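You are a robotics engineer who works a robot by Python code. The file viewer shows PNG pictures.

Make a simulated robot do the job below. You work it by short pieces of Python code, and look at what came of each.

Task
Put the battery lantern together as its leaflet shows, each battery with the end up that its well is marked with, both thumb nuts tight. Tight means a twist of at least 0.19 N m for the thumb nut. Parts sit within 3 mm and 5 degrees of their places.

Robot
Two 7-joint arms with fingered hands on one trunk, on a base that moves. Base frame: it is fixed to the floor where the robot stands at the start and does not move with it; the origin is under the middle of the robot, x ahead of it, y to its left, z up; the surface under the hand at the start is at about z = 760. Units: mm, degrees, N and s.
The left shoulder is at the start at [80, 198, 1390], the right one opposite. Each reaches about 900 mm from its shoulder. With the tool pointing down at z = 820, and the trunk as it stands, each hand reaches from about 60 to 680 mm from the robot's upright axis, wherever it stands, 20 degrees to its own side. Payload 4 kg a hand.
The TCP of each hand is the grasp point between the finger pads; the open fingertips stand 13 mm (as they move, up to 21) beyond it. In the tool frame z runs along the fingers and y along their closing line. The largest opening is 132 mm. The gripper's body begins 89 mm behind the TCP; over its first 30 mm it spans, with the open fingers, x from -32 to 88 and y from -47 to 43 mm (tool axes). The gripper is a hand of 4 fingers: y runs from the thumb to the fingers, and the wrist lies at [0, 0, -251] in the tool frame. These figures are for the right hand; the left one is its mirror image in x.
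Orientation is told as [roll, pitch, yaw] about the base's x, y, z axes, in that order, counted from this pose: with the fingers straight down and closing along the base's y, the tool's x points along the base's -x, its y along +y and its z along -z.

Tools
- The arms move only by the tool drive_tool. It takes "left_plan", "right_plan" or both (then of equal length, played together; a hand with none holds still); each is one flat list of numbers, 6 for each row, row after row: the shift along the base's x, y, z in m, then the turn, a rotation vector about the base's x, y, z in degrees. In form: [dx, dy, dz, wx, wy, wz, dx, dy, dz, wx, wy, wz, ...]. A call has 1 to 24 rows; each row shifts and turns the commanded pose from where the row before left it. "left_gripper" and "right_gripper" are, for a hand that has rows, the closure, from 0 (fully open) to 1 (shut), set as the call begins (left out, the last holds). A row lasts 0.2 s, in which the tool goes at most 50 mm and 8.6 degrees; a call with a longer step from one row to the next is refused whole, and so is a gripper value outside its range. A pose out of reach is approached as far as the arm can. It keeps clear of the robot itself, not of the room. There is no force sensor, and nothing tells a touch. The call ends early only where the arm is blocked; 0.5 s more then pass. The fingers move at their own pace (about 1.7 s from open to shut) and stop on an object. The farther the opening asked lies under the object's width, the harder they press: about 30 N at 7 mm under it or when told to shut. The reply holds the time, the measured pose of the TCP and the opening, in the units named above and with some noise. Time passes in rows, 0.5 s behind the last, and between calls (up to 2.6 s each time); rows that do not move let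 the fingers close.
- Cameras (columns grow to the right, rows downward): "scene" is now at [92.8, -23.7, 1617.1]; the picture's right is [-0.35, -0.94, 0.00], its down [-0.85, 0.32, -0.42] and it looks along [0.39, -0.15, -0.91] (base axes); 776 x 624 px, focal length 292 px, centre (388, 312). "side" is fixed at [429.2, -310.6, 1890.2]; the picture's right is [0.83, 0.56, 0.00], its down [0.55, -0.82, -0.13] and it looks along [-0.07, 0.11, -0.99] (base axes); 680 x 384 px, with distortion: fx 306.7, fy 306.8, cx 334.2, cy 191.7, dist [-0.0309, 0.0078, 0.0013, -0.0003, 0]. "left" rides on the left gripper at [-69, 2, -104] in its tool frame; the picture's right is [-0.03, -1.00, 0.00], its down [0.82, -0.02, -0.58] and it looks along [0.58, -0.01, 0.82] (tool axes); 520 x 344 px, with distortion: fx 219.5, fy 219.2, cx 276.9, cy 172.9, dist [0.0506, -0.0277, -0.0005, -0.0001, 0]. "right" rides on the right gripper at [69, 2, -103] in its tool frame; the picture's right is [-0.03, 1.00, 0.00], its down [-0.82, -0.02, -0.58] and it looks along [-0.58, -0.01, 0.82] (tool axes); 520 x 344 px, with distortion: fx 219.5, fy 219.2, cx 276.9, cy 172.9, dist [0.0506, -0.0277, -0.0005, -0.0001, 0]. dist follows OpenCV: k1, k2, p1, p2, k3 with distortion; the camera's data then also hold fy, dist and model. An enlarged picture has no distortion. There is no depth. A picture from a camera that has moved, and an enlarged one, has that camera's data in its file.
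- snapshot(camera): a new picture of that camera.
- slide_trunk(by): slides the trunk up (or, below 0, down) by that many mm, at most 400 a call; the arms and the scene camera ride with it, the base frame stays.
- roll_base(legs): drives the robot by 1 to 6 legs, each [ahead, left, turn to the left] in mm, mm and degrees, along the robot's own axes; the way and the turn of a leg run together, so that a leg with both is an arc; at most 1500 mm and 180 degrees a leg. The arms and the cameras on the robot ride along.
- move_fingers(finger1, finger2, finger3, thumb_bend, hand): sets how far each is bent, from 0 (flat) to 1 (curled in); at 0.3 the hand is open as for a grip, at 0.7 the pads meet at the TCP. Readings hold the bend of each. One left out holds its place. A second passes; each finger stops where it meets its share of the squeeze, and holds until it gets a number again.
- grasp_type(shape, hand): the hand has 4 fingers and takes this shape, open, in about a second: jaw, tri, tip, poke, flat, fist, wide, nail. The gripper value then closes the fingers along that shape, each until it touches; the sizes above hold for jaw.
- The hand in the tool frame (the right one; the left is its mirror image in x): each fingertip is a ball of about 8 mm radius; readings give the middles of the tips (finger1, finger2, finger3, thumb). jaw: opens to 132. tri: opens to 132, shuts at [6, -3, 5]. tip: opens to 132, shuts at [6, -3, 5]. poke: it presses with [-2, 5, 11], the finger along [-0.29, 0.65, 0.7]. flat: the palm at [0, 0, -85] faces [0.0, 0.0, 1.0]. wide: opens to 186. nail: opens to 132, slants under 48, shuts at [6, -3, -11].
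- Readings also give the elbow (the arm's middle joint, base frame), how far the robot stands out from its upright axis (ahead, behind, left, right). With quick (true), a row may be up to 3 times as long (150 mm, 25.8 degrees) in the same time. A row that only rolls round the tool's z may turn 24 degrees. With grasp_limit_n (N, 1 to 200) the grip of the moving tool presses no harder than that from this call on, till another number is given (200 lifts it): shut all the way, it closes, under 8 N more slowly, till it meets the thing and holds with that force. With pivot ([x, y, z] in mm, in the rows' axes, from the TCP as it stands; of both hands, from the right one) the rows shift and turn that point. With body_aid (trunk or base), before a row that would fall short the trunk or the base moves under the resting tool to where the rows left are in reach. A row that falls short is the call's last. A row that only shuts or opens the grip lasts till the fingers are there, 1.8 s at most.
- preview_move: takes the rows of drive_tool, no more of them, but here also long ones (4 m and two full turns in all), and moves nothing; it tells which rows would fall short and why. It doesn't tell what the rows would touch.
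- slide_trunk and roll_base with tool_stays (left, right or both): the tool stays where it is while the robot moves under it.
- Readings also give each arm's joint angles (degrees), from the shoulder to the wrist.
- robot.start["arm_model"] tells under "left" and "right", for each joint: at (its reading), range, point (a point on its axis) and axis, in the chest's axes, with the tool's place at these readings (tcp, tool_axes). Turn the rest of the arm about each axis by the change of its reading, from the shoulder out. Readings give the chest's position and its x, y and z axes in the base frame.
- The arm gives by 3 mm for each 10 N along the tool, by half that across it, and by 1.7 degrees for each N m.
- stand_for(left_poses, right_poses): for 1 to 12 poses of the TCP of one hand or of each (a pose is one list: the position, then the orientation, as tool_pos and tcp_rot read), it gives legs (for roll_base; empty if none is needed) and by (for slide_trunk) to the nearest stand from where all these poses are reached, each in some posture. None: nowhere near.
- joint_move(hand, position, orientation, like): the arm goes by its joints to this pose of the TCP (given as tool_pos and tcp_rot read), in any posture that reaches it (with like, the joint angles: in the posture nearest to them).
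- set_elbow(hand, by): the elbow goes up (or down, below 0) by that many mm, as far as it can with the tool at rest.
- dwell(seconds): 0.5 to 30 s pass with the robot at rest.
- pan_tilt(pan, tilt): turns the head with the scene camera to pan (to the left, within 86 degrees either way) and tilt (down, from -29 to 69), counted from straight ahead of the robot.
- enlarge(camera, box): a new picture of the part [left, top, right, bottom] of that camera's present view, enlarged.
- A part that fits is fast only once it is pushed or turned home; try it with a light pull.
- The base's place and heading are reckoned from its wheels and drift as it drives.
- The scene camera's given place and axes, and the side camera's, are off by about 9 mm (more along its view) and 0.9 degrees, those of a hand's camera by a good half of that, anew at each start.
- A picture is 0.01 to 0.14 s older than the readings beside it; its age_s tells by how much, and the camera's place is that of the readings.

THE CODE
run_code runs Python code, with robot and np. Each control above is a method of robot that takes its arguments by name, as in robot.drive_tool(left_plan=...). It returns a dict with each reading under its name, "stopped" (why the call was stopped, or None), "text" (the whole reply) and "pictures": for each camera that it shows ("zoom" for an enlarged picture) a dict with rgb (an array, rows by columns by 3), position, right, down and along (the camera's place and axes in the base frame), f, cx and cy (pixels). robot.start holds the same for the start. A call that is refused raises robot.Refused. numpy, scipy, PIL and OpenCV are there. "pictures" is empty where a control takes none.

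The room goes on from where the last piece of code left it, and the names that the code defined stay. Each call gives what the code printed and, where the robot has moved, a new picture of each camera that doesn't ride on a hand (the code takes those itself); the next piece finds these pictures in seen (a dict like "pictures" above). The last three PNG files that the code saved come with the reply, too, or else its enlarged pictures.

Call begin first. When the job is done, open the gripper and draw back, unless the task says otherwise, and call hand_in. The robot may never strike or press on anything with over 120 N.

Request:
begin()

```text
The code runs in /workdir/runs/start0.
time_s: 0.0
left_tool_pos: [362.9, 269.7, 977.5]
left_tcp_rot: [0.1, 0.1, -0.1]
left_opening: 132.0
left_shape: jaw
left_bend: [0.3, 0.3, 0.3, 0.3]
left_fingertips: [[-17.9, 74.1, 5.0], [17.7, 74.6, 5.4], [18.1, -74.9, 4.8], [-18.3, -74.7, 4.8]]
left_joint angles: [14.3, -40.2, 67.2, 88.6, 113.3, 155.7, -171.1]
left_elbow: [77.8, 196.8, 1128.2]
right_tool_pos: [294.5, -435.7, 1000.1]
right_tcp_rot: [0.0, 0.0, 0.0]
right_opening: 132.1
right_shape: jaw
right_bend: [0.3, 0.3, 0.3, 0.3]
right_fingertips: [[17.4, 74.4, 4.8], [-18.0, 74.1, 4.6], [-18.9, -73.8, 4.9], [18.4, -74.7, 5.5]]
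right_joint angles: [48.1, -39.5, 79.4, 75.4, 114.4, 154.5, -23.6]
right_elbow: [100.1, -218.3, 1153.3]
trunk travel left (down, up): [-800.0, 40.0]
robot x, y, heading: [-0.2, 1.8, -0.0]
stands out: [457.0, 275.0, 352.0, 519.0]
chest position: [0.6, -0.6, 1390.4]
chest axes: [[1.0, 0.0, -0.0009], [0.0, 1.0, 0.0003], [0.0009, -0.0003, 1.0]]
head pan, tilt: [-20.8, 65.3]
at 0 s; pictures: scene, side
```

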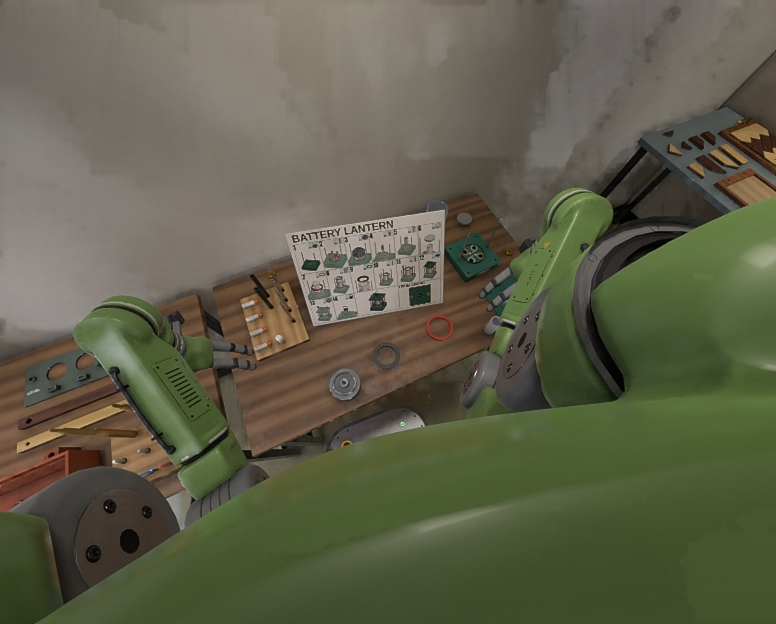

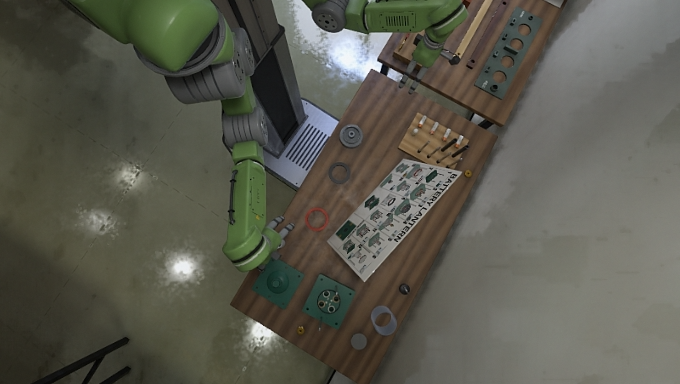

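```python
from PIL import Image
import cv2, json
print(robot.start.keys())
def save(p,name,scale=1):
    im=Image.fromarray(p['rgb'] if isinstance(p,dict) else p)
    if scale!=1: im=im.resize((int(im.width*scale),int(im.height*scale)),Image.LANCZOS)
    im.save(name)
r=robot.enlarge(camera='scene',box=[280,200,455,335])
print(r['text'])
z=r['pictures']['zoom']; print({k:(v.shape if k=='rgb' else v) for k,v in z.items()})
save(z,'a.png')
```

```text
dict_keys(['stopped', 'text', 'time_s', 'left_tool_pos', 'left_tcp_rot', 'left_opening', 'left_shape', 'left_bend', 'left_fingertips', 'left_joint angles', 'left_elbow', 'right_tool_pos', 'right_tcp_rot', 'right_opening', 'right_shape', 'right_bend', 'right_fingertips', 'right_joint angles', 'right_elbow', 'trunk travel left (down, up)', 'robot x, y, heading', 'stands out', 'chest position', 'chest axes', 'head pan, tilt', 'pictures', 'arm_model'])
4.43 times; it has an f, cx and cy of its own
{'position': array([  92.8,  -23.7, 1617.1]), 'right': array([-0.3543, -0.9351,  0.    ]), 'down': array([-0.8502,  0.3221, -0.4165]), 'along': array([ 0.3894, -0.1476, -0.9092]), 'f': 1297.0, 'cx': 478.9, 'cy': 509.3, 'age_s': 0.022, 'rgb': (624, 776, 3)}
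at 0 s; pictures: a.png
```

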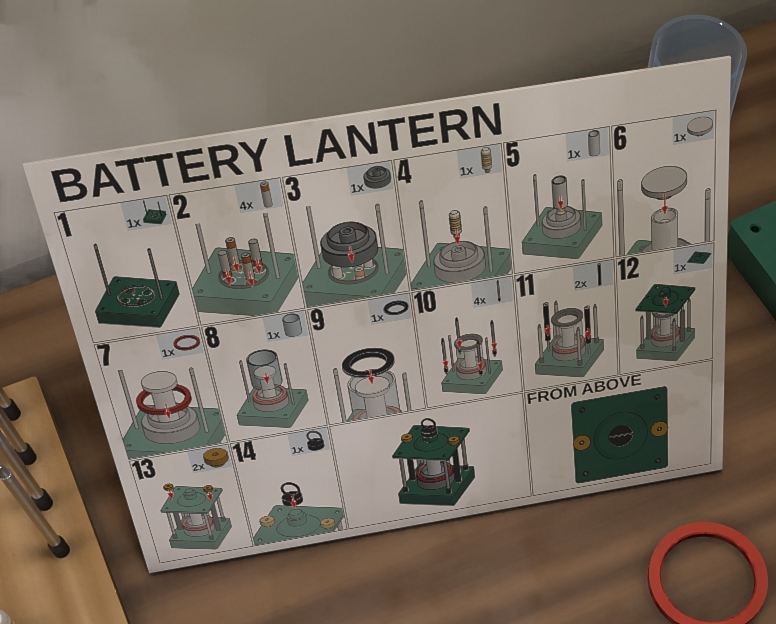

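```python
def zoom(cam,box,name):
    r=robot.enlarge(camera=cam,box=box)
    z=r['pictures']['zoom']; save(z,name); return z
z=zoom('scene',[288,232,372,300],'a.png')
z=zoom('scene',[365,218,449,286],'b.png')
z=zoom('scene',[296,268,380,330],'c.png')
```

```text
at 0 s; pictures: a.png, b.png, c.png
```

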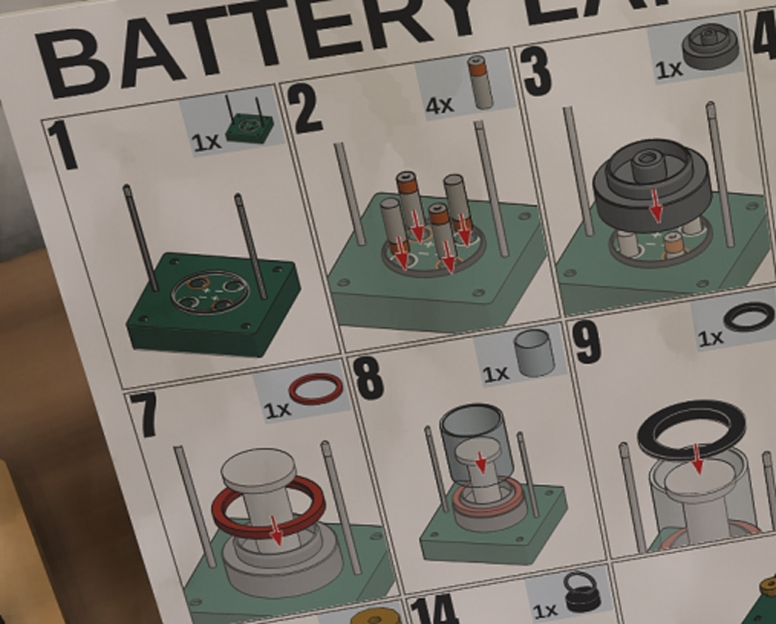

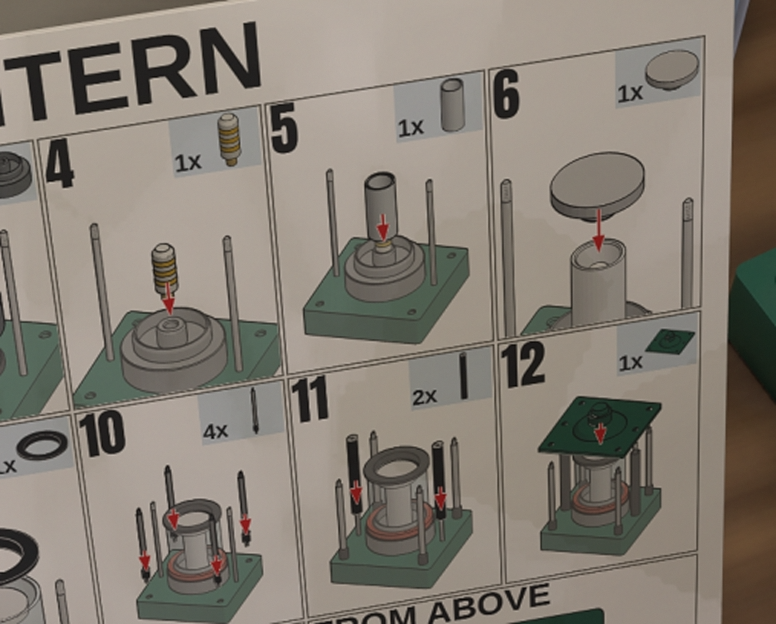

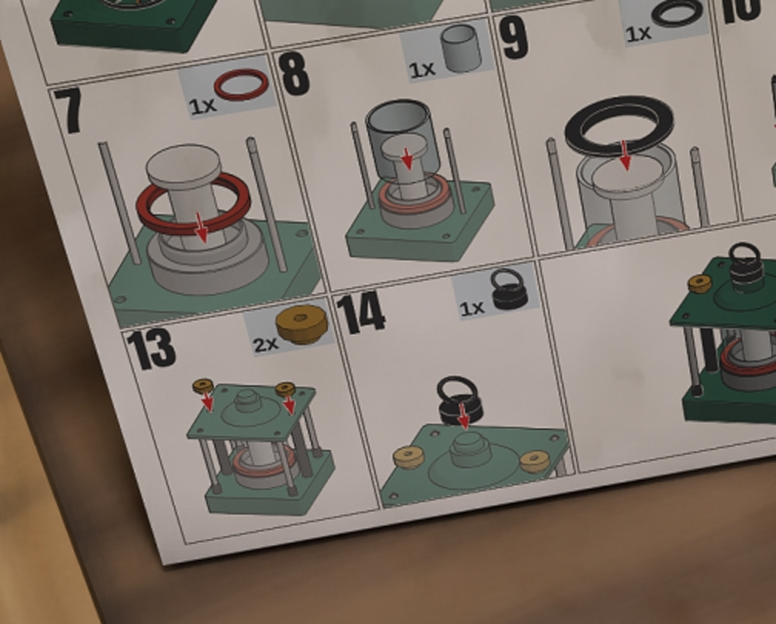

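```python
z=zoom('side',[240,245,430,370],'a.png')
z=zoom('side',[390,100,490,190],'b.png')
z=zoom('side',[290,115,390,240],'c.png')
```

```text
at 0 s; pictures: a.png, b.png, c.png
```

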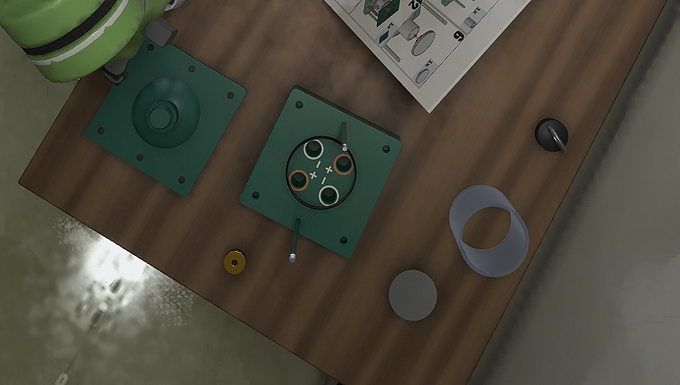

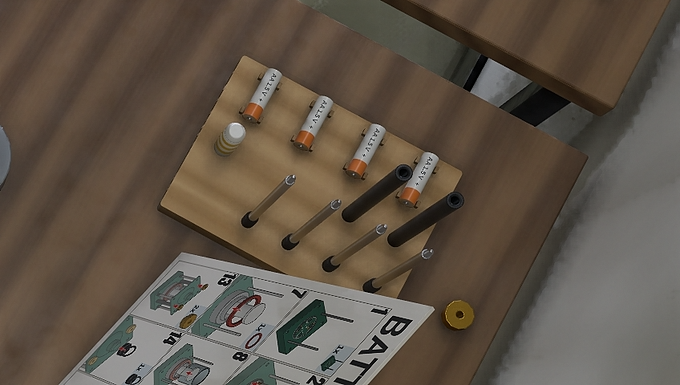

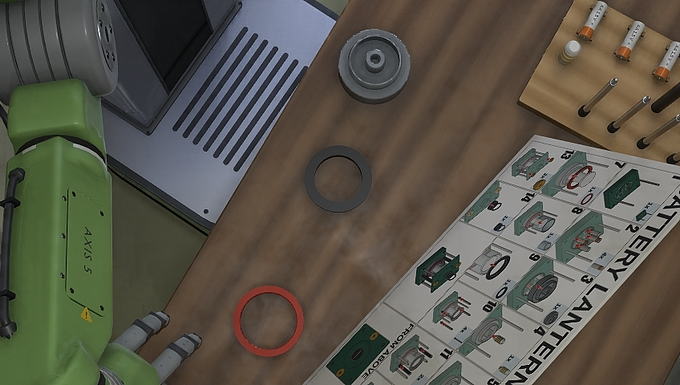

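```python
z=zoom('scene',[420,185,540,320],'a.png')
z=zoom('side',[340,160,500,350],'b.png')
z=zoom('scene',[225,255,325,375],'c.png')
print(json.dumps(robot.start['arm_model'],default=lambda x:np.array(x).tolist()))
for k,v in robot.start['pictures'].items(): print(k,{a:b for a,b in v.items() if a!='rgb'})
```

```text
{"left": {"at": [14.32, -40.16, 67.21, 88.64, 113.26, 155.73, -171.06], "range": [[-107.0, 107.0], [-66.0, 124.0], [-26.0, 95.0], [2.0, 147.0], [-164.0, 164.0], [-164.0, 164.0], [-172.0, 172.0]], "point": [[78.7, 198.0, 100.2], [78.8, 198.0, 0.1], [-26.1, 171.1, -128.3], [79.1, 197.9, -261.4], [179.5, 223.5, -251.5], [360.6, 269.8, -161.4], [360.7, 269.8, -231.4]], "axis": [[-0.0009, 0.0003, 1.0], [0.2474, -0.9689, 0.0005], [0.2474, -0.9689, 0.0005], [0.2474, -0.9689, 0.0005], [-0.8728, -0.2231, -0.4341], [-0.8558, 0.1347, 0.4994], [-0.0009, 0.0003, 1.0]], "slides": [false, false, false, false, false, false, false], "tcp": [360.8, 269.7, -412.8], "tool_axes": [[-1.0, 0.0, -0.0009], [0.0, 1.0, -0.0003], [0.0009, -0.0003, -1.0]]}, "right": {"at": [48.08, -39.48, 79.38, 75.4, 114.44, 154.47, -23.64], "range": [[-107.0, 107.0], [-66.0, 124.0], [-26.0, 95.0], [2.0, 147.0], [-164.0, 164.0], [-164.0, 164.0], [-172.0, 172.0]], "point": [[78.7, -197.1, 100.3], [78.8, -197.1, 0.3], [7.5, -117.7, -129.4], [98.1, -218.4, -235.1], [167.3, -295.6, -225.8], [292.6, -435.1, -137.0], [292.8, -435.1, -207.0]], "axis": [[0.0009, -0.0003, -1.0], [-0.744, -0.6681, -0.0005], [-0.744, -0.6681, -0.0005], [-0.744, -0.6681, -0.0005], [0.6037, -0.6725, 0.4281], [0.7942, -0.3479, -0.4982], [0.0024, -0.0003, -1.0]], "slides": [false, false, false, false, false, false, false], "tcp": [293.2, -435.2, -388.4], "tool_axes": [[-1.0, 0.0006, -0.0024], [0.0006, 1.0, -0.0003], [0.0024, -0.0003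, -1.0]]}}
scene {'position': array([  92.8,  -23.7, 1617.1]), 'right': array([-0.3543, -0.9351,  0.    ]), 'down': array([-0.8502,  0.3221, -0.4165]), 'along': array([ 0.3894, -0.1476, -0.9092]), 'f': 292.5, 'cx': 388.0, 'cy': 312.0, 'age_s': 0.022}
right {'position': array([ 225.9, -435.4, 1104.9]), 'right': array([ 2.570e-02,  9.997e-01, -9.000e-04]), 'down': array([ 0.8151, -0.0205,  0.579 ]), 'along': array([ 0.5787, -0.0155, -0.8154]), 'f': 219.5, 'cx': 276.9, 'cy': 172.9, 'fy': 219.2, 'dist': array([ 0.0506, -0.0277, -0.0005, -0.0001,  0.    ]), 'model': 'radial', 'age_s': 0.027}
left {'position': array([ 433.7,  270.5, 1080.9]), 'right': array([ 2.650e-02, -9.997e-01, -1.000e-04]), 'down': array([-0.8154, -0.0216,  0.5784]), 'along': array([-0.5783, -0.0152, -0.8157]), 'f': 219.5, 'cx': 276.9, 'cy': 172.9, 'fy': 219.2, 'dist': array([ 0.0506, -0.0277, -0.0005, -0.0001,  0.    ]), 'model': 'radial', 'age_s': 0.021}
side {'position': array([ 429.2, -310.6, 1890.2]), 'right': array([0.8294, 0.5587, 0.    ]), 'down': array([ 0.5537, -0.8219, -0.1337]), 'along': array([-0.0747,  0.1109, -0.991 ]), 'f': 306.7, 'cx': 334.2, 'cy': 191.7, 'fy': 306.8, 'dist': array([-0.0309,  0.0078,  0.0013, -0.0003,  0.    ]), 'model': 'radial', 'age_s': 0.042}
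at 0 s; pictures: a.png, b.png, c.png
```

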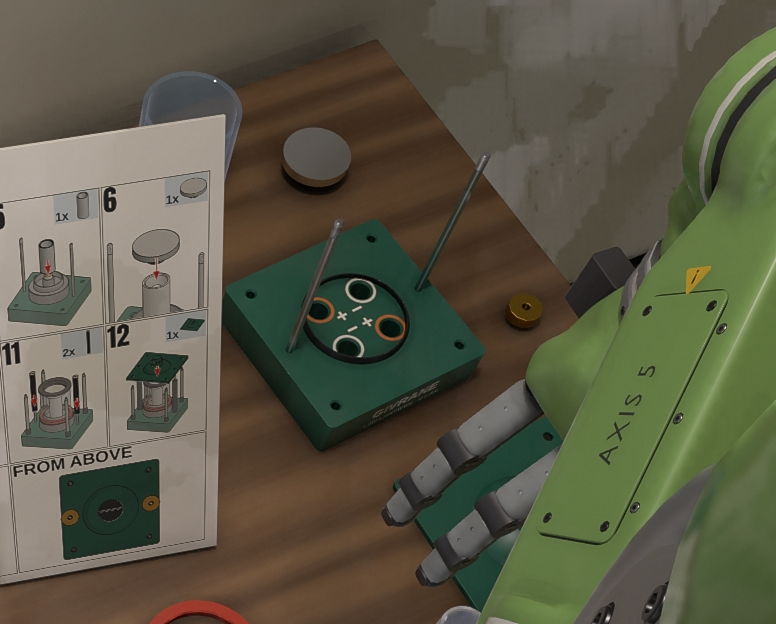

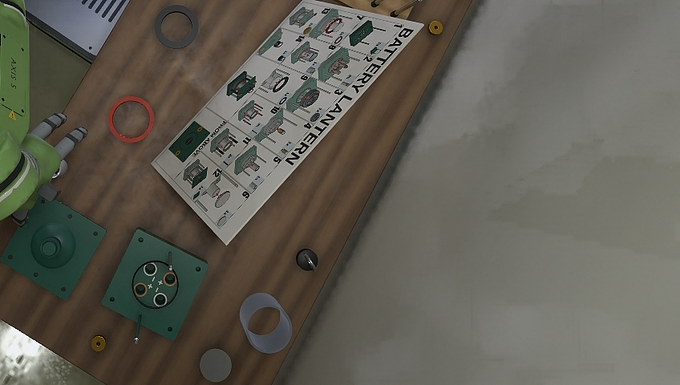

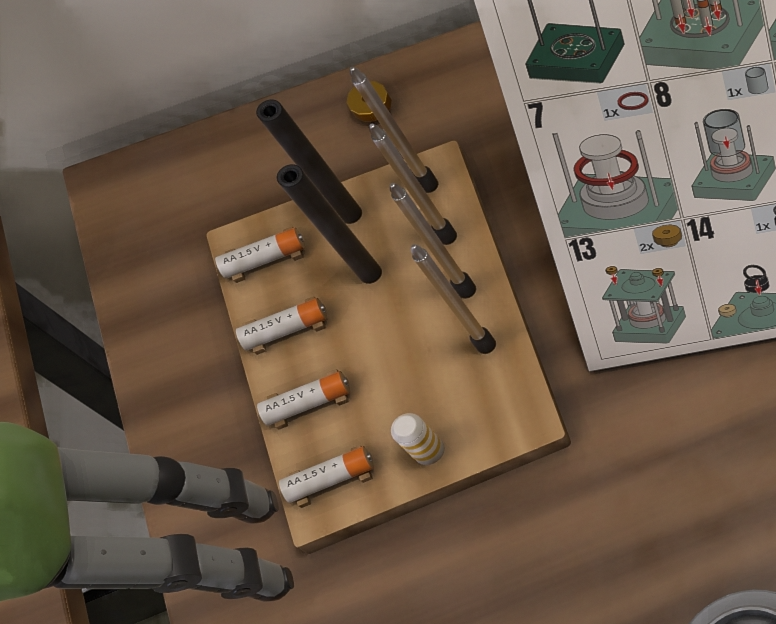

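```python
from scipy.spatial.transform import Rotation as Rot
from scipy.optimize import least_squares
np.set_printoptions(precision=1,suppress=True,linewidth=150)
def camR(p): return np.stack([p['right'],p['down'],p['along']],1)
def Kof(p): return np.array([[p['f'],0,p['cx']],[0,p.get('fy',p['f']),p['cy']],[0,0,1.]])
def ray(p,uv):
    uv=np.array(uv,float).reshape(-1,1,2)
    d=p.get('dist',None)
    n=cv2.undistortPoints(uv,Kof(p),None if d is None else np.array(d,float)).reshape(-1,2)
    v=np.c_[n,np.ones(len(n))]@camR(p).T
    v/=np.linalg.norm(v,axis=1,keepdims=True)
    return v[0] if len(v)==1 else v
def onz(p,uv,z):
    v=ray(p,uv); o=np.array(p['position'])
    t=(z-o[2])/v[...,2]
    return o+v*np.array(t)[...,None]
def proj(p,X):
    X=np.array(X,float).reshape(-1,3)
    c=(X-np.array(p['position']))@camR(p)
    d=p.get('dist',None)
    uv,_=cv2.projectPoints(c,np.zeros(3),np.zeros(3),Kof(p),None if d is None else np.array(d,float))
    uv=uv.reshape(-1,2)
    return uv[0] if len(uv)==1 else uv
def tri(obs):
    A=np.zeros((3,3));b=np.zeros(3)
    for p,uv in obs:
        v=ray(p,uv);M=np.eye(3)-np.outer(v,v);A+=M;b+=M@np.array(p['position'])
    X=np.linalg.solve(A,b)
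    res=[np.linalg.norm(np.cross(ray(p,uv),X-np.array(p['position']))) for p,uv in obs]
    return X,np.array(res)
def snap(cam): return robot.snapshot(camera=cam)['pictures'][cam]
r=robot.snapshot(camera='right'); print(r.keys()); print(r['text'])
save(snap('right'),'a.png',2);save(snap('left'),'b.png',2)
S=robot.start['pictures']['scene'];D=robot.start['pictures']['side']
for n,a,b in [('red',(440,327),(317,220)),('black',(385.5,355),(340,173)),('cover',(344.5,383),(351,135)),('base',(473,252),(329.5,301)),('disc',(464.5,219),(359,341)),('nut1',(497,243),(300.5,330)),('nut2',(273,274),(468,174))]:
    print(n,tri([(S,a),(D,b)]),onz(S,a,760),onz(D,b,760))
```

```text
dict_keys(['stopped', 'text', 'taken', 'pictures'])
taken
red (array([ 352.6, -303.1,  753.2]), array([4.3, 4.3])) [ 353.3 -297.6  760. ] [ 350.2 -306.4  760. ]
black (array([ 325.6, -109.2,  760.9]), array([5.2, 5.2])) [ 329.  -105.2  760. ] [ 322.5 -113.3  760. ]
cover (array([282.3,  28.5, 791.3]), array([5.6, 5.6])) [292.8  35.4 760. ] [275.1  33.  760. ]
base (array([ 547.6, -508.3,  799.8]), array([3.9, 3.9])) [ 572.3 -528.8  760. ] [ 549.2 -518.6  760. ]
disc (array([ 712.6, -569.4,  764.8]), array([3.9, 3.9])) [ 718.5 -569.4  760. ] [ 711.3 -573.5  760. ]
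nut1 (array([ 533.6, -618.8,  809.8]), array([28.9, 28.9])) [ 576.8 -628.3  760. ] [ 520.  -657.7  760. ]
nut2 (array([722.2, 150.4, 773.4]), array([1.9, 1.9])) [733.5 154.9 760. ] [724.8 153.9 760. ]
at 0 s; pictures: a.png, b.png
```

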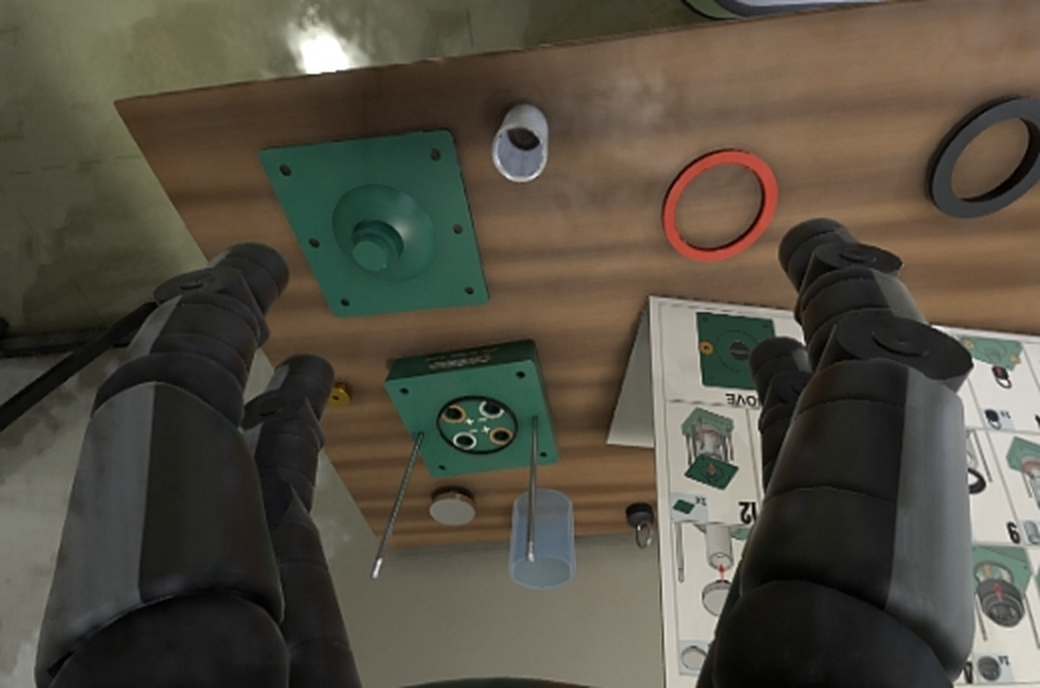

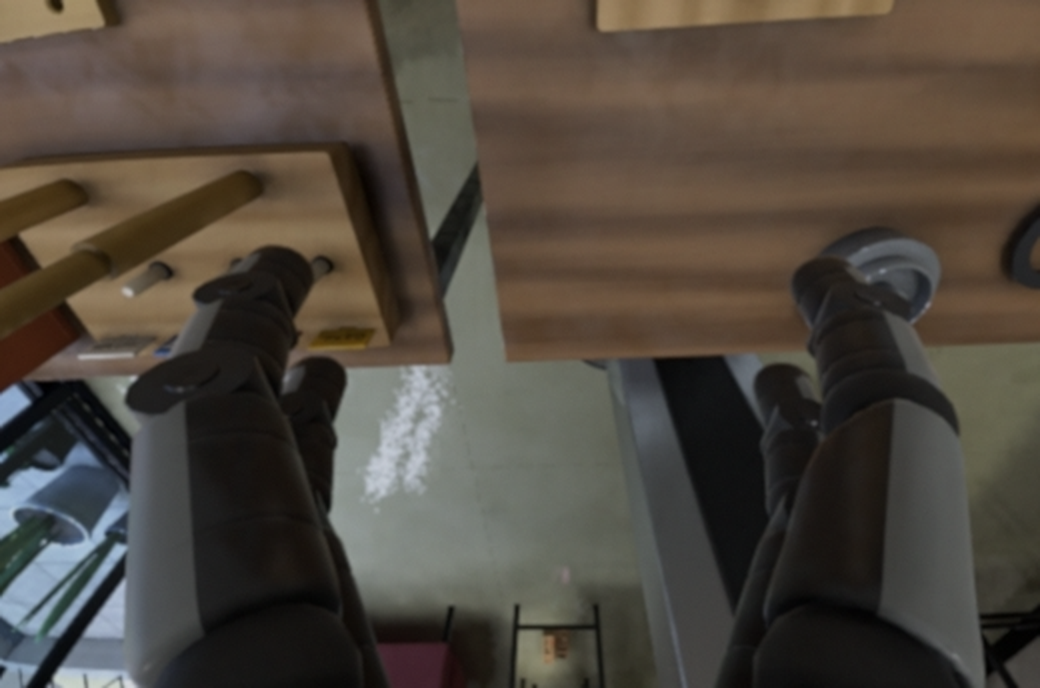

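```python
R0=np.diag([-1.,1,-1])
def rpy2R(r): return Rot.from_euler('xyz',r,degrees=True).as_matrix()@R0
def R2rpy(R): return Rot.from_matrix(R@R0).as_euler('xyz',degrees=True)
ST=dict(robot.start)
def upd(r):
    for k,v in r.items():
        if k!='pictures': ST[k]=v
    if r.get('stopped'): print('STOPPED:',r['stopped'])
    return r
def pose(h='right'): return np.array(ST[h+'_tool_pos'],float),rpy2R(ST[h+'_tcp_rot'])
def show(h='right'):
    print(h,'pos',np.array(ST[h+'_tool_pos']),'rot',np.array(ST[h+'_tcp_rot']),'open',ST[h+'_opening'],'q',np.array(ST[h+'_joint angles']),'t',ST['time_s'])
L=[]
for i in range(6):
    r=upd(robot.dwell(seconds=0.5)); L.append(list(r['right_tool_pos'])+list(r['right_tcp_rot']))
print(np.array(L),np.std(L,0).round(2).tolist())
print(r['text'])
ims=[]
for sh in ['tri','tip','nail']:
    r=upd(robot.grasp_type(shape=sh,hand='right'))
    print(sh,r['right_opening'],r['right_bend'],r['right_fingertips'])
    row=[]
    for g in [0.5,0.75,0.9,1.0]:
        r=upd(robot.drive_tool(right_plan=[0]*6,right_gripper=g))
        print('  ',g,r['right_opening'],r['right_bend'],r['right_fingertips'],list(r['pictures'].keys()))
        if g in (0.5,0.9): row.append(snap('right')['rgb'])
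    ims.append(np.hstack(row))
save(np.vstack(ims),'a.png')
```

```text
[[ 294.5 -435.7  999.9    0.     0.     0. ]
 [ 294.5 -435.7 1000.     0.     0.     0. ]
 [ 294.5 -435.7 1000.     0.     0.     0. ]
 [ 294.5 -435.7 1000.     0.     0.     0. ]
 [ 294.5 -435.7 1000.     0.     0.     0. ]
 [ 294.5 -435.7 1000.     0.     0.     0. ]] [0.0, 0.0, 0.04, 0.0, 0.0, 0.0]
time_s: 3.1
left_tool_pos: [362.9, 269.8, 977.1]
left_tcp_rot: [0.1, 0.1, -0.1]
left_opening: 132.0
left_shape: jaw
left_bend: [0.3, 0.3, 0.3, 0.3]
left_fingertips: [[-17.9, 74.1, 5.0], [17.7, 74.6, 5.4], [18.1, -74.9, 4.8], [-18.3, -74.7, 4.8]]
left_joint angles: [14.3, -40.1, 67.2, 88.6, 113.3, 155.7, -171.0]
left_elbow: [77.8, 196.8, 1128.2]
right_tool_pos: [294.5, -435.7, 1000.0]
right_tcp_rot: [0.0, 0.0, 0.0]
right_opening: 132.1
right_shape: jaw
right_bend: [0.3, 0.3, 0.3, 0.3]
right_fingertips: [[17.4, 74.4, 4.8], [-18.0, 74.1, 4.6], [-18.9, -73.8, 4.9], [18.4, -74.7, 5.5]]
right_joint angles: [48.0, -39.4, 79.4, 75.3, 114.4, 154.5, -23.6]
right_elbow: [100.1, -218.3, 1153.3]
trunk travel left (down, up): [-800.0, 40.0]
robot x, y, heading: [-0.2, 1.8, -0.0]
stands out: [457.0, 275.0, 353.0, 519.0]
chest position: [0.6, -0.6, 1390.4]
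chest axes: [[1.0, 0.0, -0.0009], [0.0, 1.0, 0.0003], [0.0009, -0.0003, 1.0]]
head pan, tilt: [-20.8, 65.3]
tri 132.1 [0.3, 0.3, 0.3, 0.3] [[17.4, 74.4, 4.8], [-18.0, 74.1, 4.6], [-18.9, -73.8, 4.9], [18.4, -74.7, 5.5]]
   0.5 66.0 [0.5, 0.5, 0.5, 0.5] [[17.8, 41.2, 4.9], [-18.0, 40.2, 5.0], [-18.4, -40.7, 5.1], [18.2, -41.3, 5.1]] []
   0.75 30.5 [0.61, 0.61, 0.61, 0.61] [[18.3, 23.3, 5.8], [-18.0, 23.1, 5.1], [-17.9, -23.3, 5.1], [18.4, -24.4, 5.4]] []
   0.9 11.9 [0.67, 0.66, 0.66, 0.66] [[18.3, 13.2, 5.3], [-18.6, 14.1, 4.8], [-17.7, -14.7, 5.5], [17.9, -14.3, 4.8]] []
   1.0 0.0 [0.71, 0.71, 0.71, 0.71] [[17.9, 4.7, 4.9], [-18.0, 5.4, 4.5], [-18.1, -4.8, 5.3], [18.2, -3.9, 3.8]] []
tip 122.6 [0.32, 0.33, 0.33, 0.33] [[18.2, 70.4, 7.0], [-18.5, 68.9, 7.4], [-17.9, -69.3, 6.6], [17.4, -69.6, 6.6]]
   0.5 66.6 [0.51, 0.5, 0.5, 0.49] [[17.5, 39.6, 5.0], [-17.8, 39.8, 5.4], [-18.2, -40.0, 5.1], [17.9, -42.3, 5.6]] []
   0.75 32.3 [0.62, 0.62, 0.62, 0.6] [[18.4, 21.9, 5.1], [-18.8, 22.1, 4.7], [-18.2, -21.6, 4.6], [17.8, -22.9, 5.0]] []
   0.9 11.0 [0.72, 0.71, 0.71, 0.67] [[17.9, 5.8, 2.9], [-17.8, 6.8, 2.8], [-18.8, -7.0, 2.9], [18.0, -8.4, 3.2]] []
   1.0 0.0 [0.71, 0.71, 0.71, 0.7] [[17.8, 7.2, 5.8], [-17.6, 6.0, 5.2], [-18.1, -6.2, 5.9], [17.4, -5.2, 5.8]] []
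nail 122.8 [0.34, 0.34, 0.34, 0.33] [[17.0, 66.2, 7.8], [-18.8, 67.2, 7.4], [-18.3, -67.3, 7.4], [17.9, -69.2, 6.9]]
   0.5 66.3 [0.53, 0.53, 0.53, 0.45] [[17.6, 37.2, 1.0], [-17.6, 38.0, 1.4], [-17.9, -38.0, 1.2], [17.7, -39.9, 2.0]] []
   0.75 32.8 [0.67, 0.67, 0.67, 0.49] [[18.0, 22.1, -11.7], [-17.6, 21.8, -11.1], [-17.4, -22.1, -10.5], [17.8, -26.6, -10.6]] []
   0.9 11.1 [0.73, 0.73, 0.73, 0.56] [[17.9, 12.3, -10.7], [-18.8, 12.1, -12.1], [-18.4, -12.8, -11.1], [17.7, -13.7, -10.9]] []
   1.0 0.2 [0.76, 0.76, 0.76, 0.86] [[17.6, 5.1, -12.5], [-17.8, 6.0, -11.3], [-17.8, -5.9, -11.1], [17.5, -5.6, -11.6]] []
at 22 s; pictures: scene, side, a.png
```

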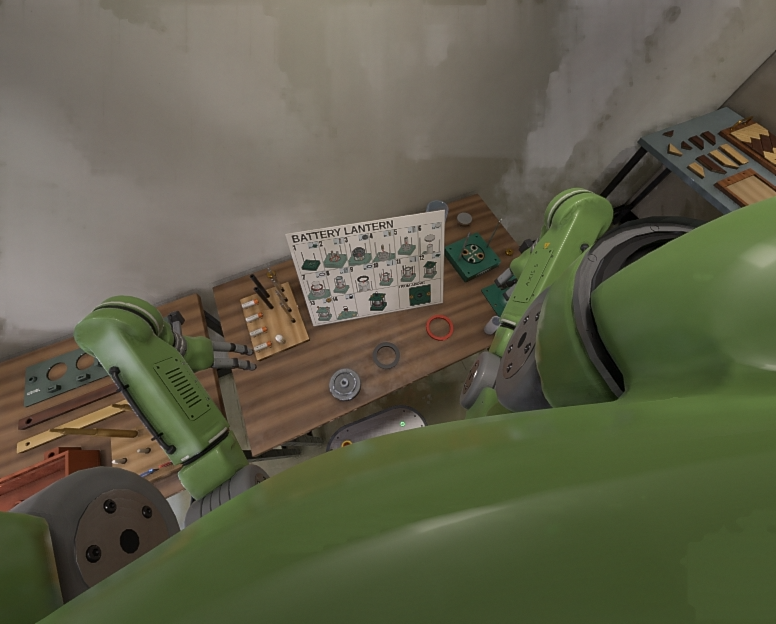

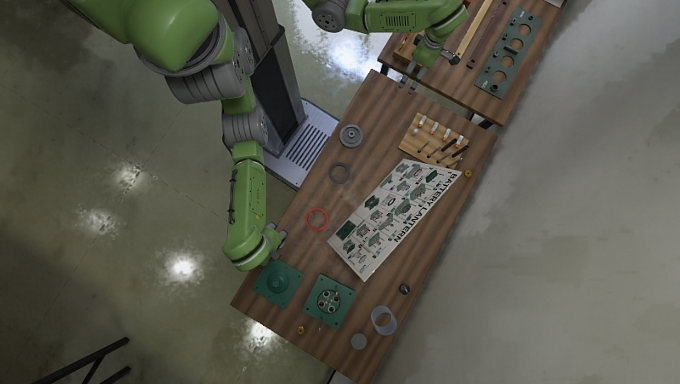

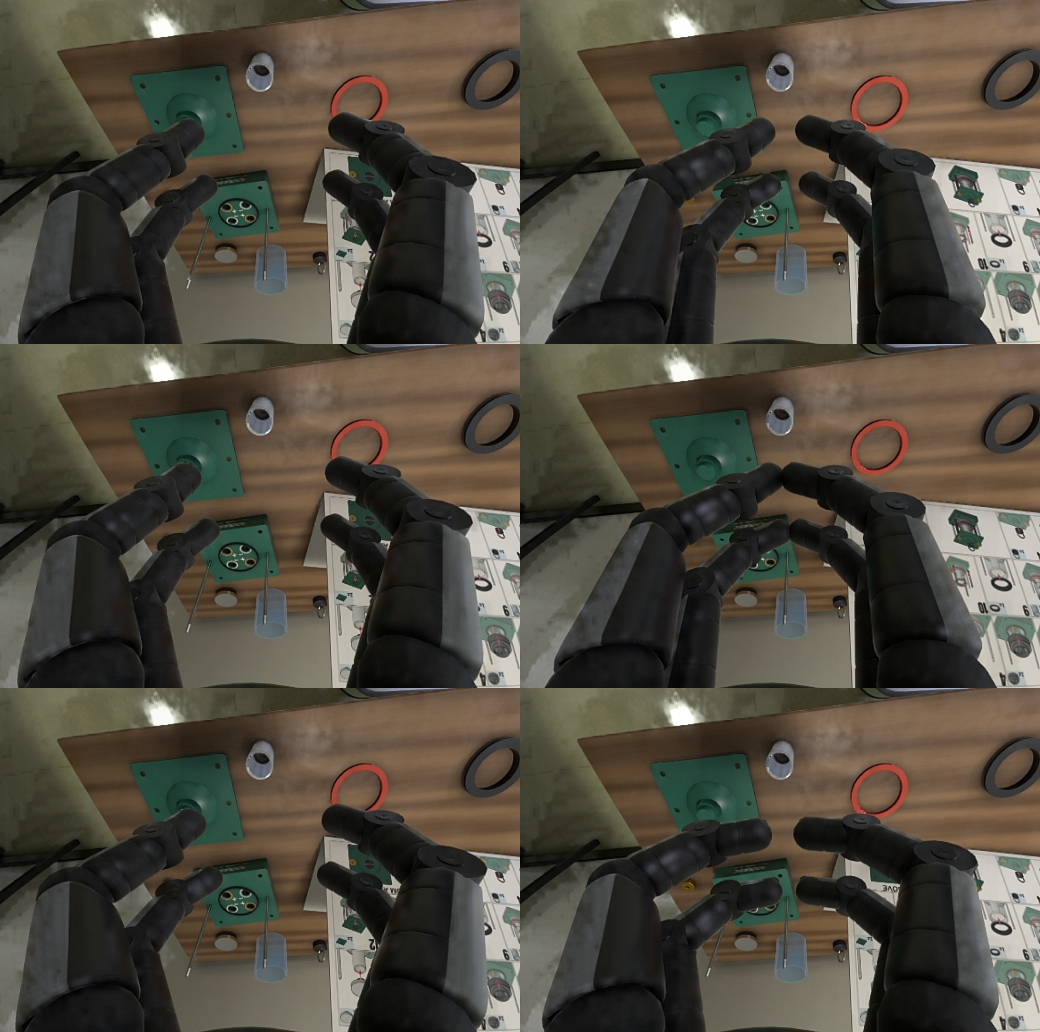

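```python
r=upd(robot.grasp_type(shape='jaw',hand='right'))
for n,a,b in [('leafTL',(285.5,236.5),(462.5,173)),('leafTR',(445,212.5),(365,281)),('leafBL',(313.7,329),(403,159)),('leafBR',(443,306),(327,241)),('rod1',(496.2,235),(321.7,329)),('rod2',(466,245),(336.3,293)),('tabFL',(250,455),(372,69)),('tabBR',(474.5,192),(365,388)),('tabBL',(213,287),(496,137))]:
    print(n,tri([(S,a),(D,b)]))
print(onz(D,(231,304),760),onz(D,(372,69),760),onz(D,(496,137),760))
AM=robot.start['arm_model']
def fk(h,q,full=False):
    m=AM[h];R=np.eye(3);t=np.zeros(3);pts=[]
    for a,p,ax,qq in zip(m['at'],m['point'],m['axis'],q):
        p=np.array(p,float);ax=np.array(ax,float);ax=ax/np.linalg.norm(ax)
        pts.append(R@p+t)
        Ri=Rot.from_rotvec(ax*np.radians(qq-a)).as_matrix()
        t=R@(p-Ri@p)+t;R=R@Ri
    P=R@np.array(m['tcp'])+t;Rt=R@np.array(m['tool_axes']).T
    return (P,Rt,np.array(pts)) if full else (P,Rt)
def chest():
    return np.array(ST['chest position'],float),np.array(ST['chest axes'],float).T
def ik(h,P,R,q0=None,cp=None,cR=None,w=0.02):
    if cp is None: cp,cR=chest()
    if cR is None: cR=np.eye(3)
    Pc=cR.T@(np.array(P)-cp);Rc=cR.T@R
    rg=np.array(AM[h]['range'])
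    if q0 is None:q0=ST[h+'_joint angles']
    q0=np.clip(np.array(q0,float),rg[:,0]+2.1,rg[:,1]-2.1)
    def f(q):
        p,Rt=fk(h,q)
        return np.r_[p-Pc,Rot.from_matrix(Rt@Rc.T).as_rotvec()*300,(q-q0)*w]
    s=least_squares(f,q0,bounds=(rg[:,0]+2,rg[:,1]-2))
    return s.x,np.linalg.norm(s.fun[:6])
print(fk('right',ST['right_joint angles']))
print(robot.stand_for(right_poses=[[548,-510,830,0,0,0],[548,-510,1000,0,0,0],[690,120,900,0,0,0],[660,220,790,0,0,90],[660,220,790,0,0,-90]])['text'])
```

```text
leafTL (array([ 645.5,   47.2, 1010.3]), array([2.8, 2.8]))
leafTR (array([ 575.2, -372.2, 1009.2]), array([0.6, 0.6]))
leafBL (array([492.9,  74.3, 743.2]), array([4.2, 4.2]))
leafBR (array([ 424.6, -348.3,  735.5]), array([2., 2.]))
rod1 (array([ 570.9, -596.2,  824.9]), array([0.6, 0.6]))
rod2 (array([ 545.2, -463.9,  861.2]), array([3.8, 3.8]))
tabFL (array([197.4, 313.6, 763.1]), array([8.8, 8.8]))
tabBR (array([ 823.3, -682.4,  756.8]), array([12.9, 12.9]))
tabBL (array([741. , 341.3, 771.5]), array([6.7, 6.7]))
[ 264.4 -724.2  760. ] [194.3 305.9 760. ] [741.7 340.4 760. ]
(array([ 292.6, -434.8, -388. ]), array([[-1.,  0.,  0.],
       [ 0.,  1.,  0.],
       [-0.,  0., -1.]]))
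legs: [[75.0, 0.0, 0.0], [0.0, 0.0, 30.0]]
by: -200.0
at 23 s; pictures: scene, side
```

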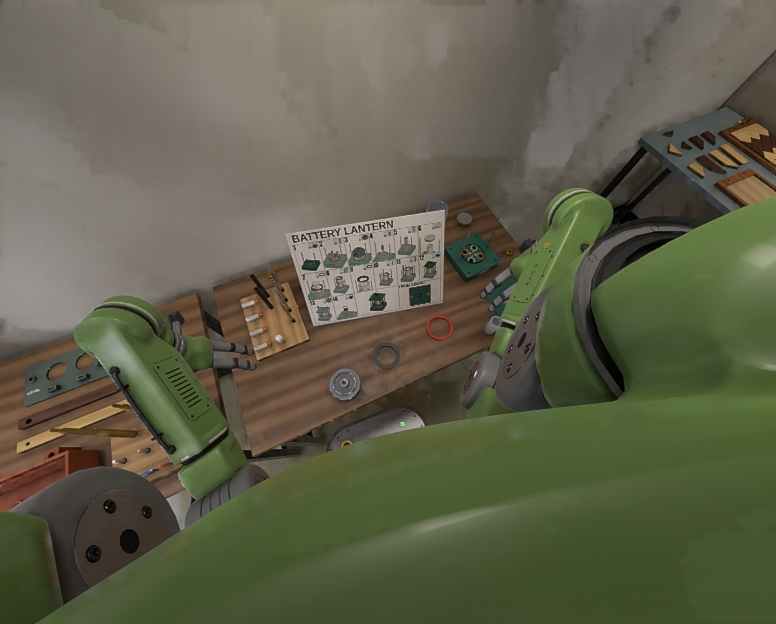

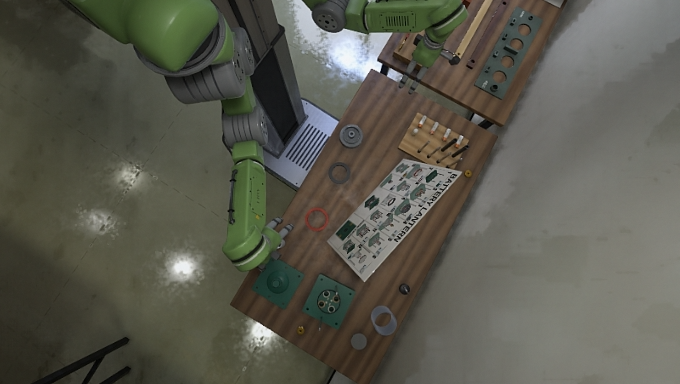

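```python
def rows_to(P0,Ra,P1,Rb,step=35,rstep=7):
    d=np.array(P1,float)-P0; w=Rot.from_matrix(Rb@Ra.T).as_rotvec(degrees=True)
    n=int(max(1,np.ceil(np.linalg.norm(d)/step),np.ceil(np.linalg.norm(w)/rstep)))
    return [list(d/n/1000)+list(w/n)]*n
def drive(rows,h='right',**kw):
    r=None
    for i in range(0,len(rows),24):
        flat=[float(x) for row in rows[i:i+24] for x in row]
        r=upd(robot.drive_tool(**{h+'_plan':flat},**kw))
        if r['stopped']: return r
    return r
def err(P,R,h='right'):
    p,Rr=pose(h); return np.array(P)-p,Rot.from_matrix(R@Rr.T).as_rotvec(degrees=True)
def go(P,R=None,h='right',step=35,rstep=7,fix=1,tol=0.3,**kw):
    p,Rr=pose(h)
    if R is None:R=Rr
    elif np.array(R).shape==(3,):R=rpy2R(R)
    r=drive(rows_to(p,Rr,P,R,step,rstep),h,**kw)
    if r['stopped']: show(h); raise RuntimeError('stopped '+str(r['stopped']))
    for i in range(fix):
        e,w=err(P,R,h)
        if np.linalg.norm(e)>15 or np.linalg.norm(w)>5: show(h); print(r['text'][:300]); raise RuntimeError('far off')
        if np.linalg.norm(e)<tol and np.linalg.norm(w)<0.15: break
        r=drive([list(e/1000)+list(w)],h)
    return r
def prev(P,R,h='right'):
    p,Rr=pose(h)
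    if np.array(R).shape==(3,):R=rpy2R(R)
    rows=rows_to(p,Rr,P,R,1000,90)
    return robot.preview_move(**{h+'_plan':[float(x) for row in rows for x in row]})['text']
def tiles(cam='right',n=2):
    W,H=520,344
    out=[]
    for i in range(n):
        for j in range(n):
            z=robot.enlarge(camera=cam,box=[W*i/n,H*j/n,W*(i+1)/n,H*(j+1)/n])['pictures']['zoom']
            out.append(z)
    return out
CAL=[]
def calshot():
    upd(robot.dwell(seconds=0.5))
    P,R=pose(); CAL.append(dict(P=P,R=R,full=snap('right'),t=tiles('right',3),q=ST['right_joint angles']))
calshot()
for t in CAL[0]['t'][:4]: print(t['f'],t['cx'],t['cy'],t['position'],t['along'].round(4).tolist(),t['rgb'].shape)
print(prev([380,-400,980],[0,0,0]))
r=go([380,-400,980],[0,0,0],fix=0); show(); upd(robot.dwell(seconds=0.5)); show()
calshot()
save(CAL[-1]['full'],'a.png',2)
```

```text
614.8 803.4 503.8 [ 225.  -434.4 1104.7] [0.5779, -0.014, -0.8159] (347, 520, 3)
663.2 829.0 175.4 [ 225.  -434.4 1104.7] [0.5779, -0.014, -0.8159] (347, 520, 3)
613.9 803.3 -153.0 [ 225.  -434.4 1104.7] [0.5779, -0.014, -0.8159] (347, 520, 3)
665.3 310.0 517.3 [ 225.  -434.4 1104.7] [0.5779, -0.014, -0.8159] (347, 520, 3)
every row is in reach
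right fingertips at the last pose, as now bent (base frame): [[363.0, -325.0, 975.0], [399.0, -325.0, 975.0], [399.0, -473.0, 975.0], [363.0, -473.0, 975.0]]
right pos [ 380.9 -398.8  981. ] rot [-0.1  0.2 -0.1] open 132.1 q [ 33.9 -27.3  71.5  68.8 119.  148.9  -4.8] t 25.1
right pos [ 381.1 -398.3  981. ] rot [0. 0. 0.] open 132.1 q [ 33.9 -27.2  71.2  69.  119.3 148.7  -4.7] t 25.6
at 26 s; pictures: scene, side, a.png
```

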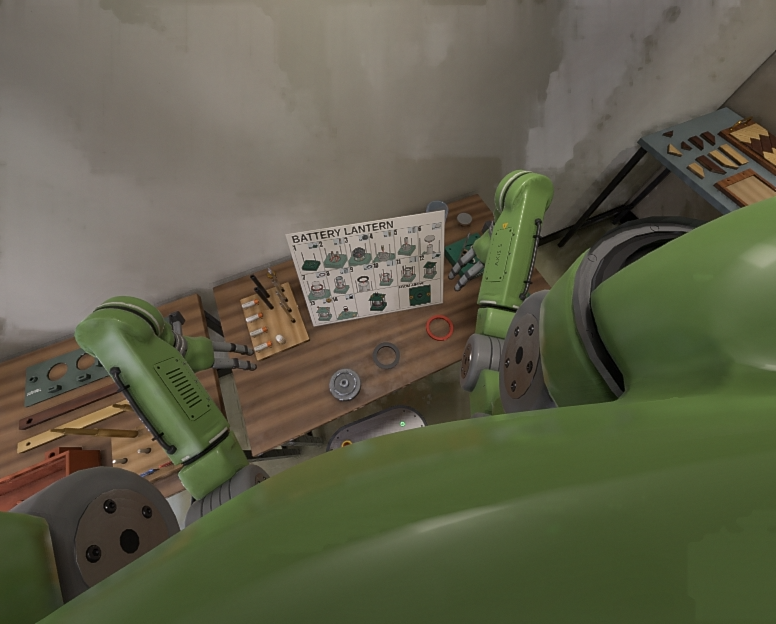

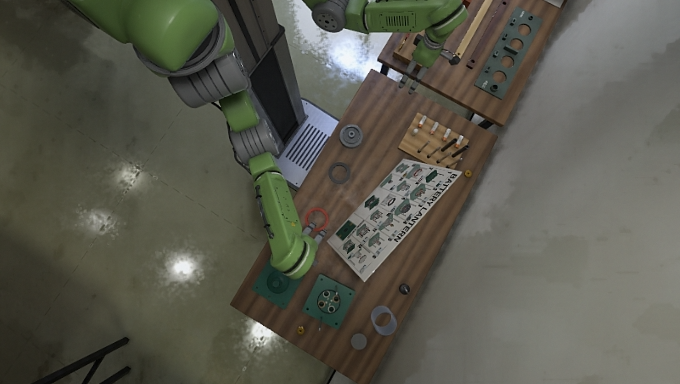

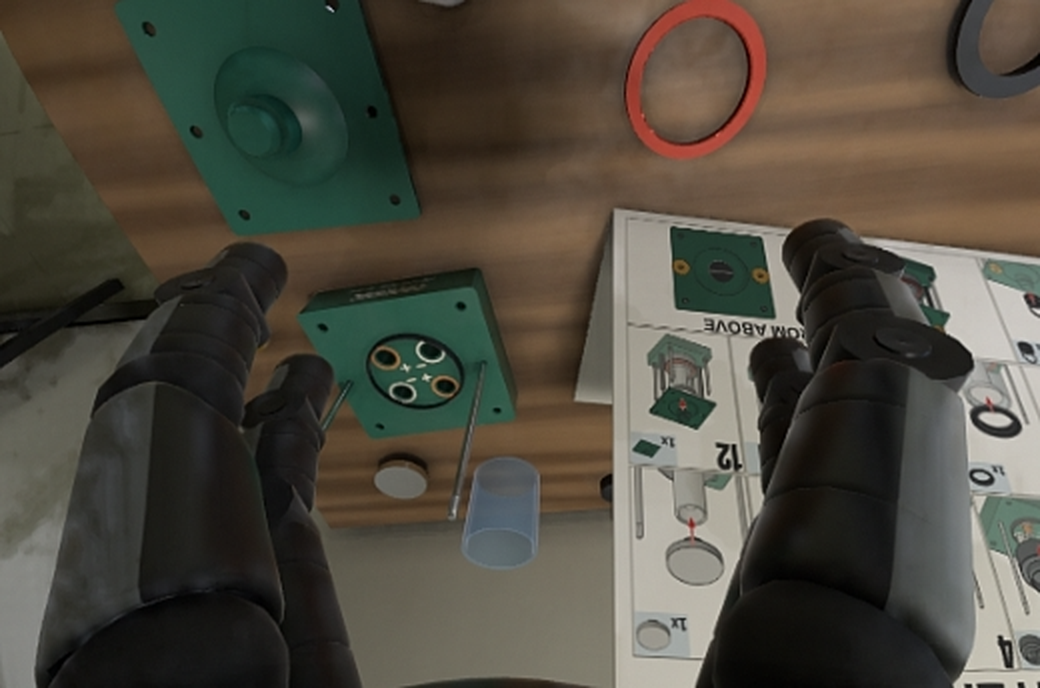

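```python
poses=[([390,-300,950],[0,0,0]),([380,-230,900],[0,-15,-15]),([400,-300,960],[0,-10,35]),([400,-330,980],[0,0,70]),([390,-240,940],[15,-20,10]),([400,-150,950],[-15,-15,-20]),([400,-150,980],[0,-5,-60]),([420,-230,990],[0,-35,-10]),([350,-230,900],[0,-25,-10]),([420,-250,1000],[0,5,-10])]
for P,o in poses:
    t=prev(P,o)
    if not t.startswith('every'): print(P,o,t); continue
    go(P,o,fix=0); calshot(); show()
print(len(CAL))
save(np.vstack([np.hstack([c['full']['rgb'] for c in CAL[i:i+3]]) for i in range(0,len(CAL)-2,3)]),'a.png',0.7)
```

```text
right pos [ 389.5 -299.2  949.9] rot [-0.1  0.   0. ] open 132.1 q [ 18.5 -32.6  63.6  79.9 123.  144.1  14.4] t 27.6
right pos [ 379.  -231.3  898.8] rot [  0.1 -15.1 -15. ] open 132.1 q [  4.2 -37.5  37.2 106.6 141.2 111.2  64.2] t 29.4
right pos [ 402.8 -301.4  959.7] rot [  0.1 -10.   34.9] open 132.1 q [ 24.2 -32.9  60.6  85.9 136.2 138.5 -18.7] t 32.8
right pos [ 398.1 -328.5  980.5] rot [-0.2  0.  70. ] open 132.1 q [ 22.7 -35.   77.6  68.7 122.9 144.2 -59.8] t 35.6
right pos [ 389.4 -241.3  939.8] rot [ 14.9 -19.7  10. ] open 132.1 q [ 26.9 -36.   47.1  98.9 158.6 128.   11.6] t 38.3
right pos [ 400.5 -149.9  950.7] rot [-15.  -15.2 -19.7] open 132.1 q [-24.8 -30.5  53.1  89.2 101.5 142.5  72.6] t 40.8
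right pos [ 398.7 -150.   981.4] rot [  0.   -4.9 -60. ] open 132.1 q [-12.1 -31.4  60.   87.5 111.  152.4  95.9] t 43.0
right pos [ 420.9 -230.9  988.4] rot [  0.3 -35.  -10.5] open 132.1 q [  2.3 -42.4  36.6 120.  146.9  95.1  68.8] t 45.8
right pos [ 349.1 -230.9  900.9] rot [  0.1 -25.2  -9.8] open 132.1 q [  4.9 -46.7  28.  119.4 151.2  90.   68.4] t 48.1
right pos [ 423.3 -248.4  999.4] rot [ 0.   5.2 -9.8] open 132.1 q [  8.6 -27.3  74.3  64.8 110.  159.5  21.2] t 50.2
12
at 50 s; pictures: scene, side, a.png
```

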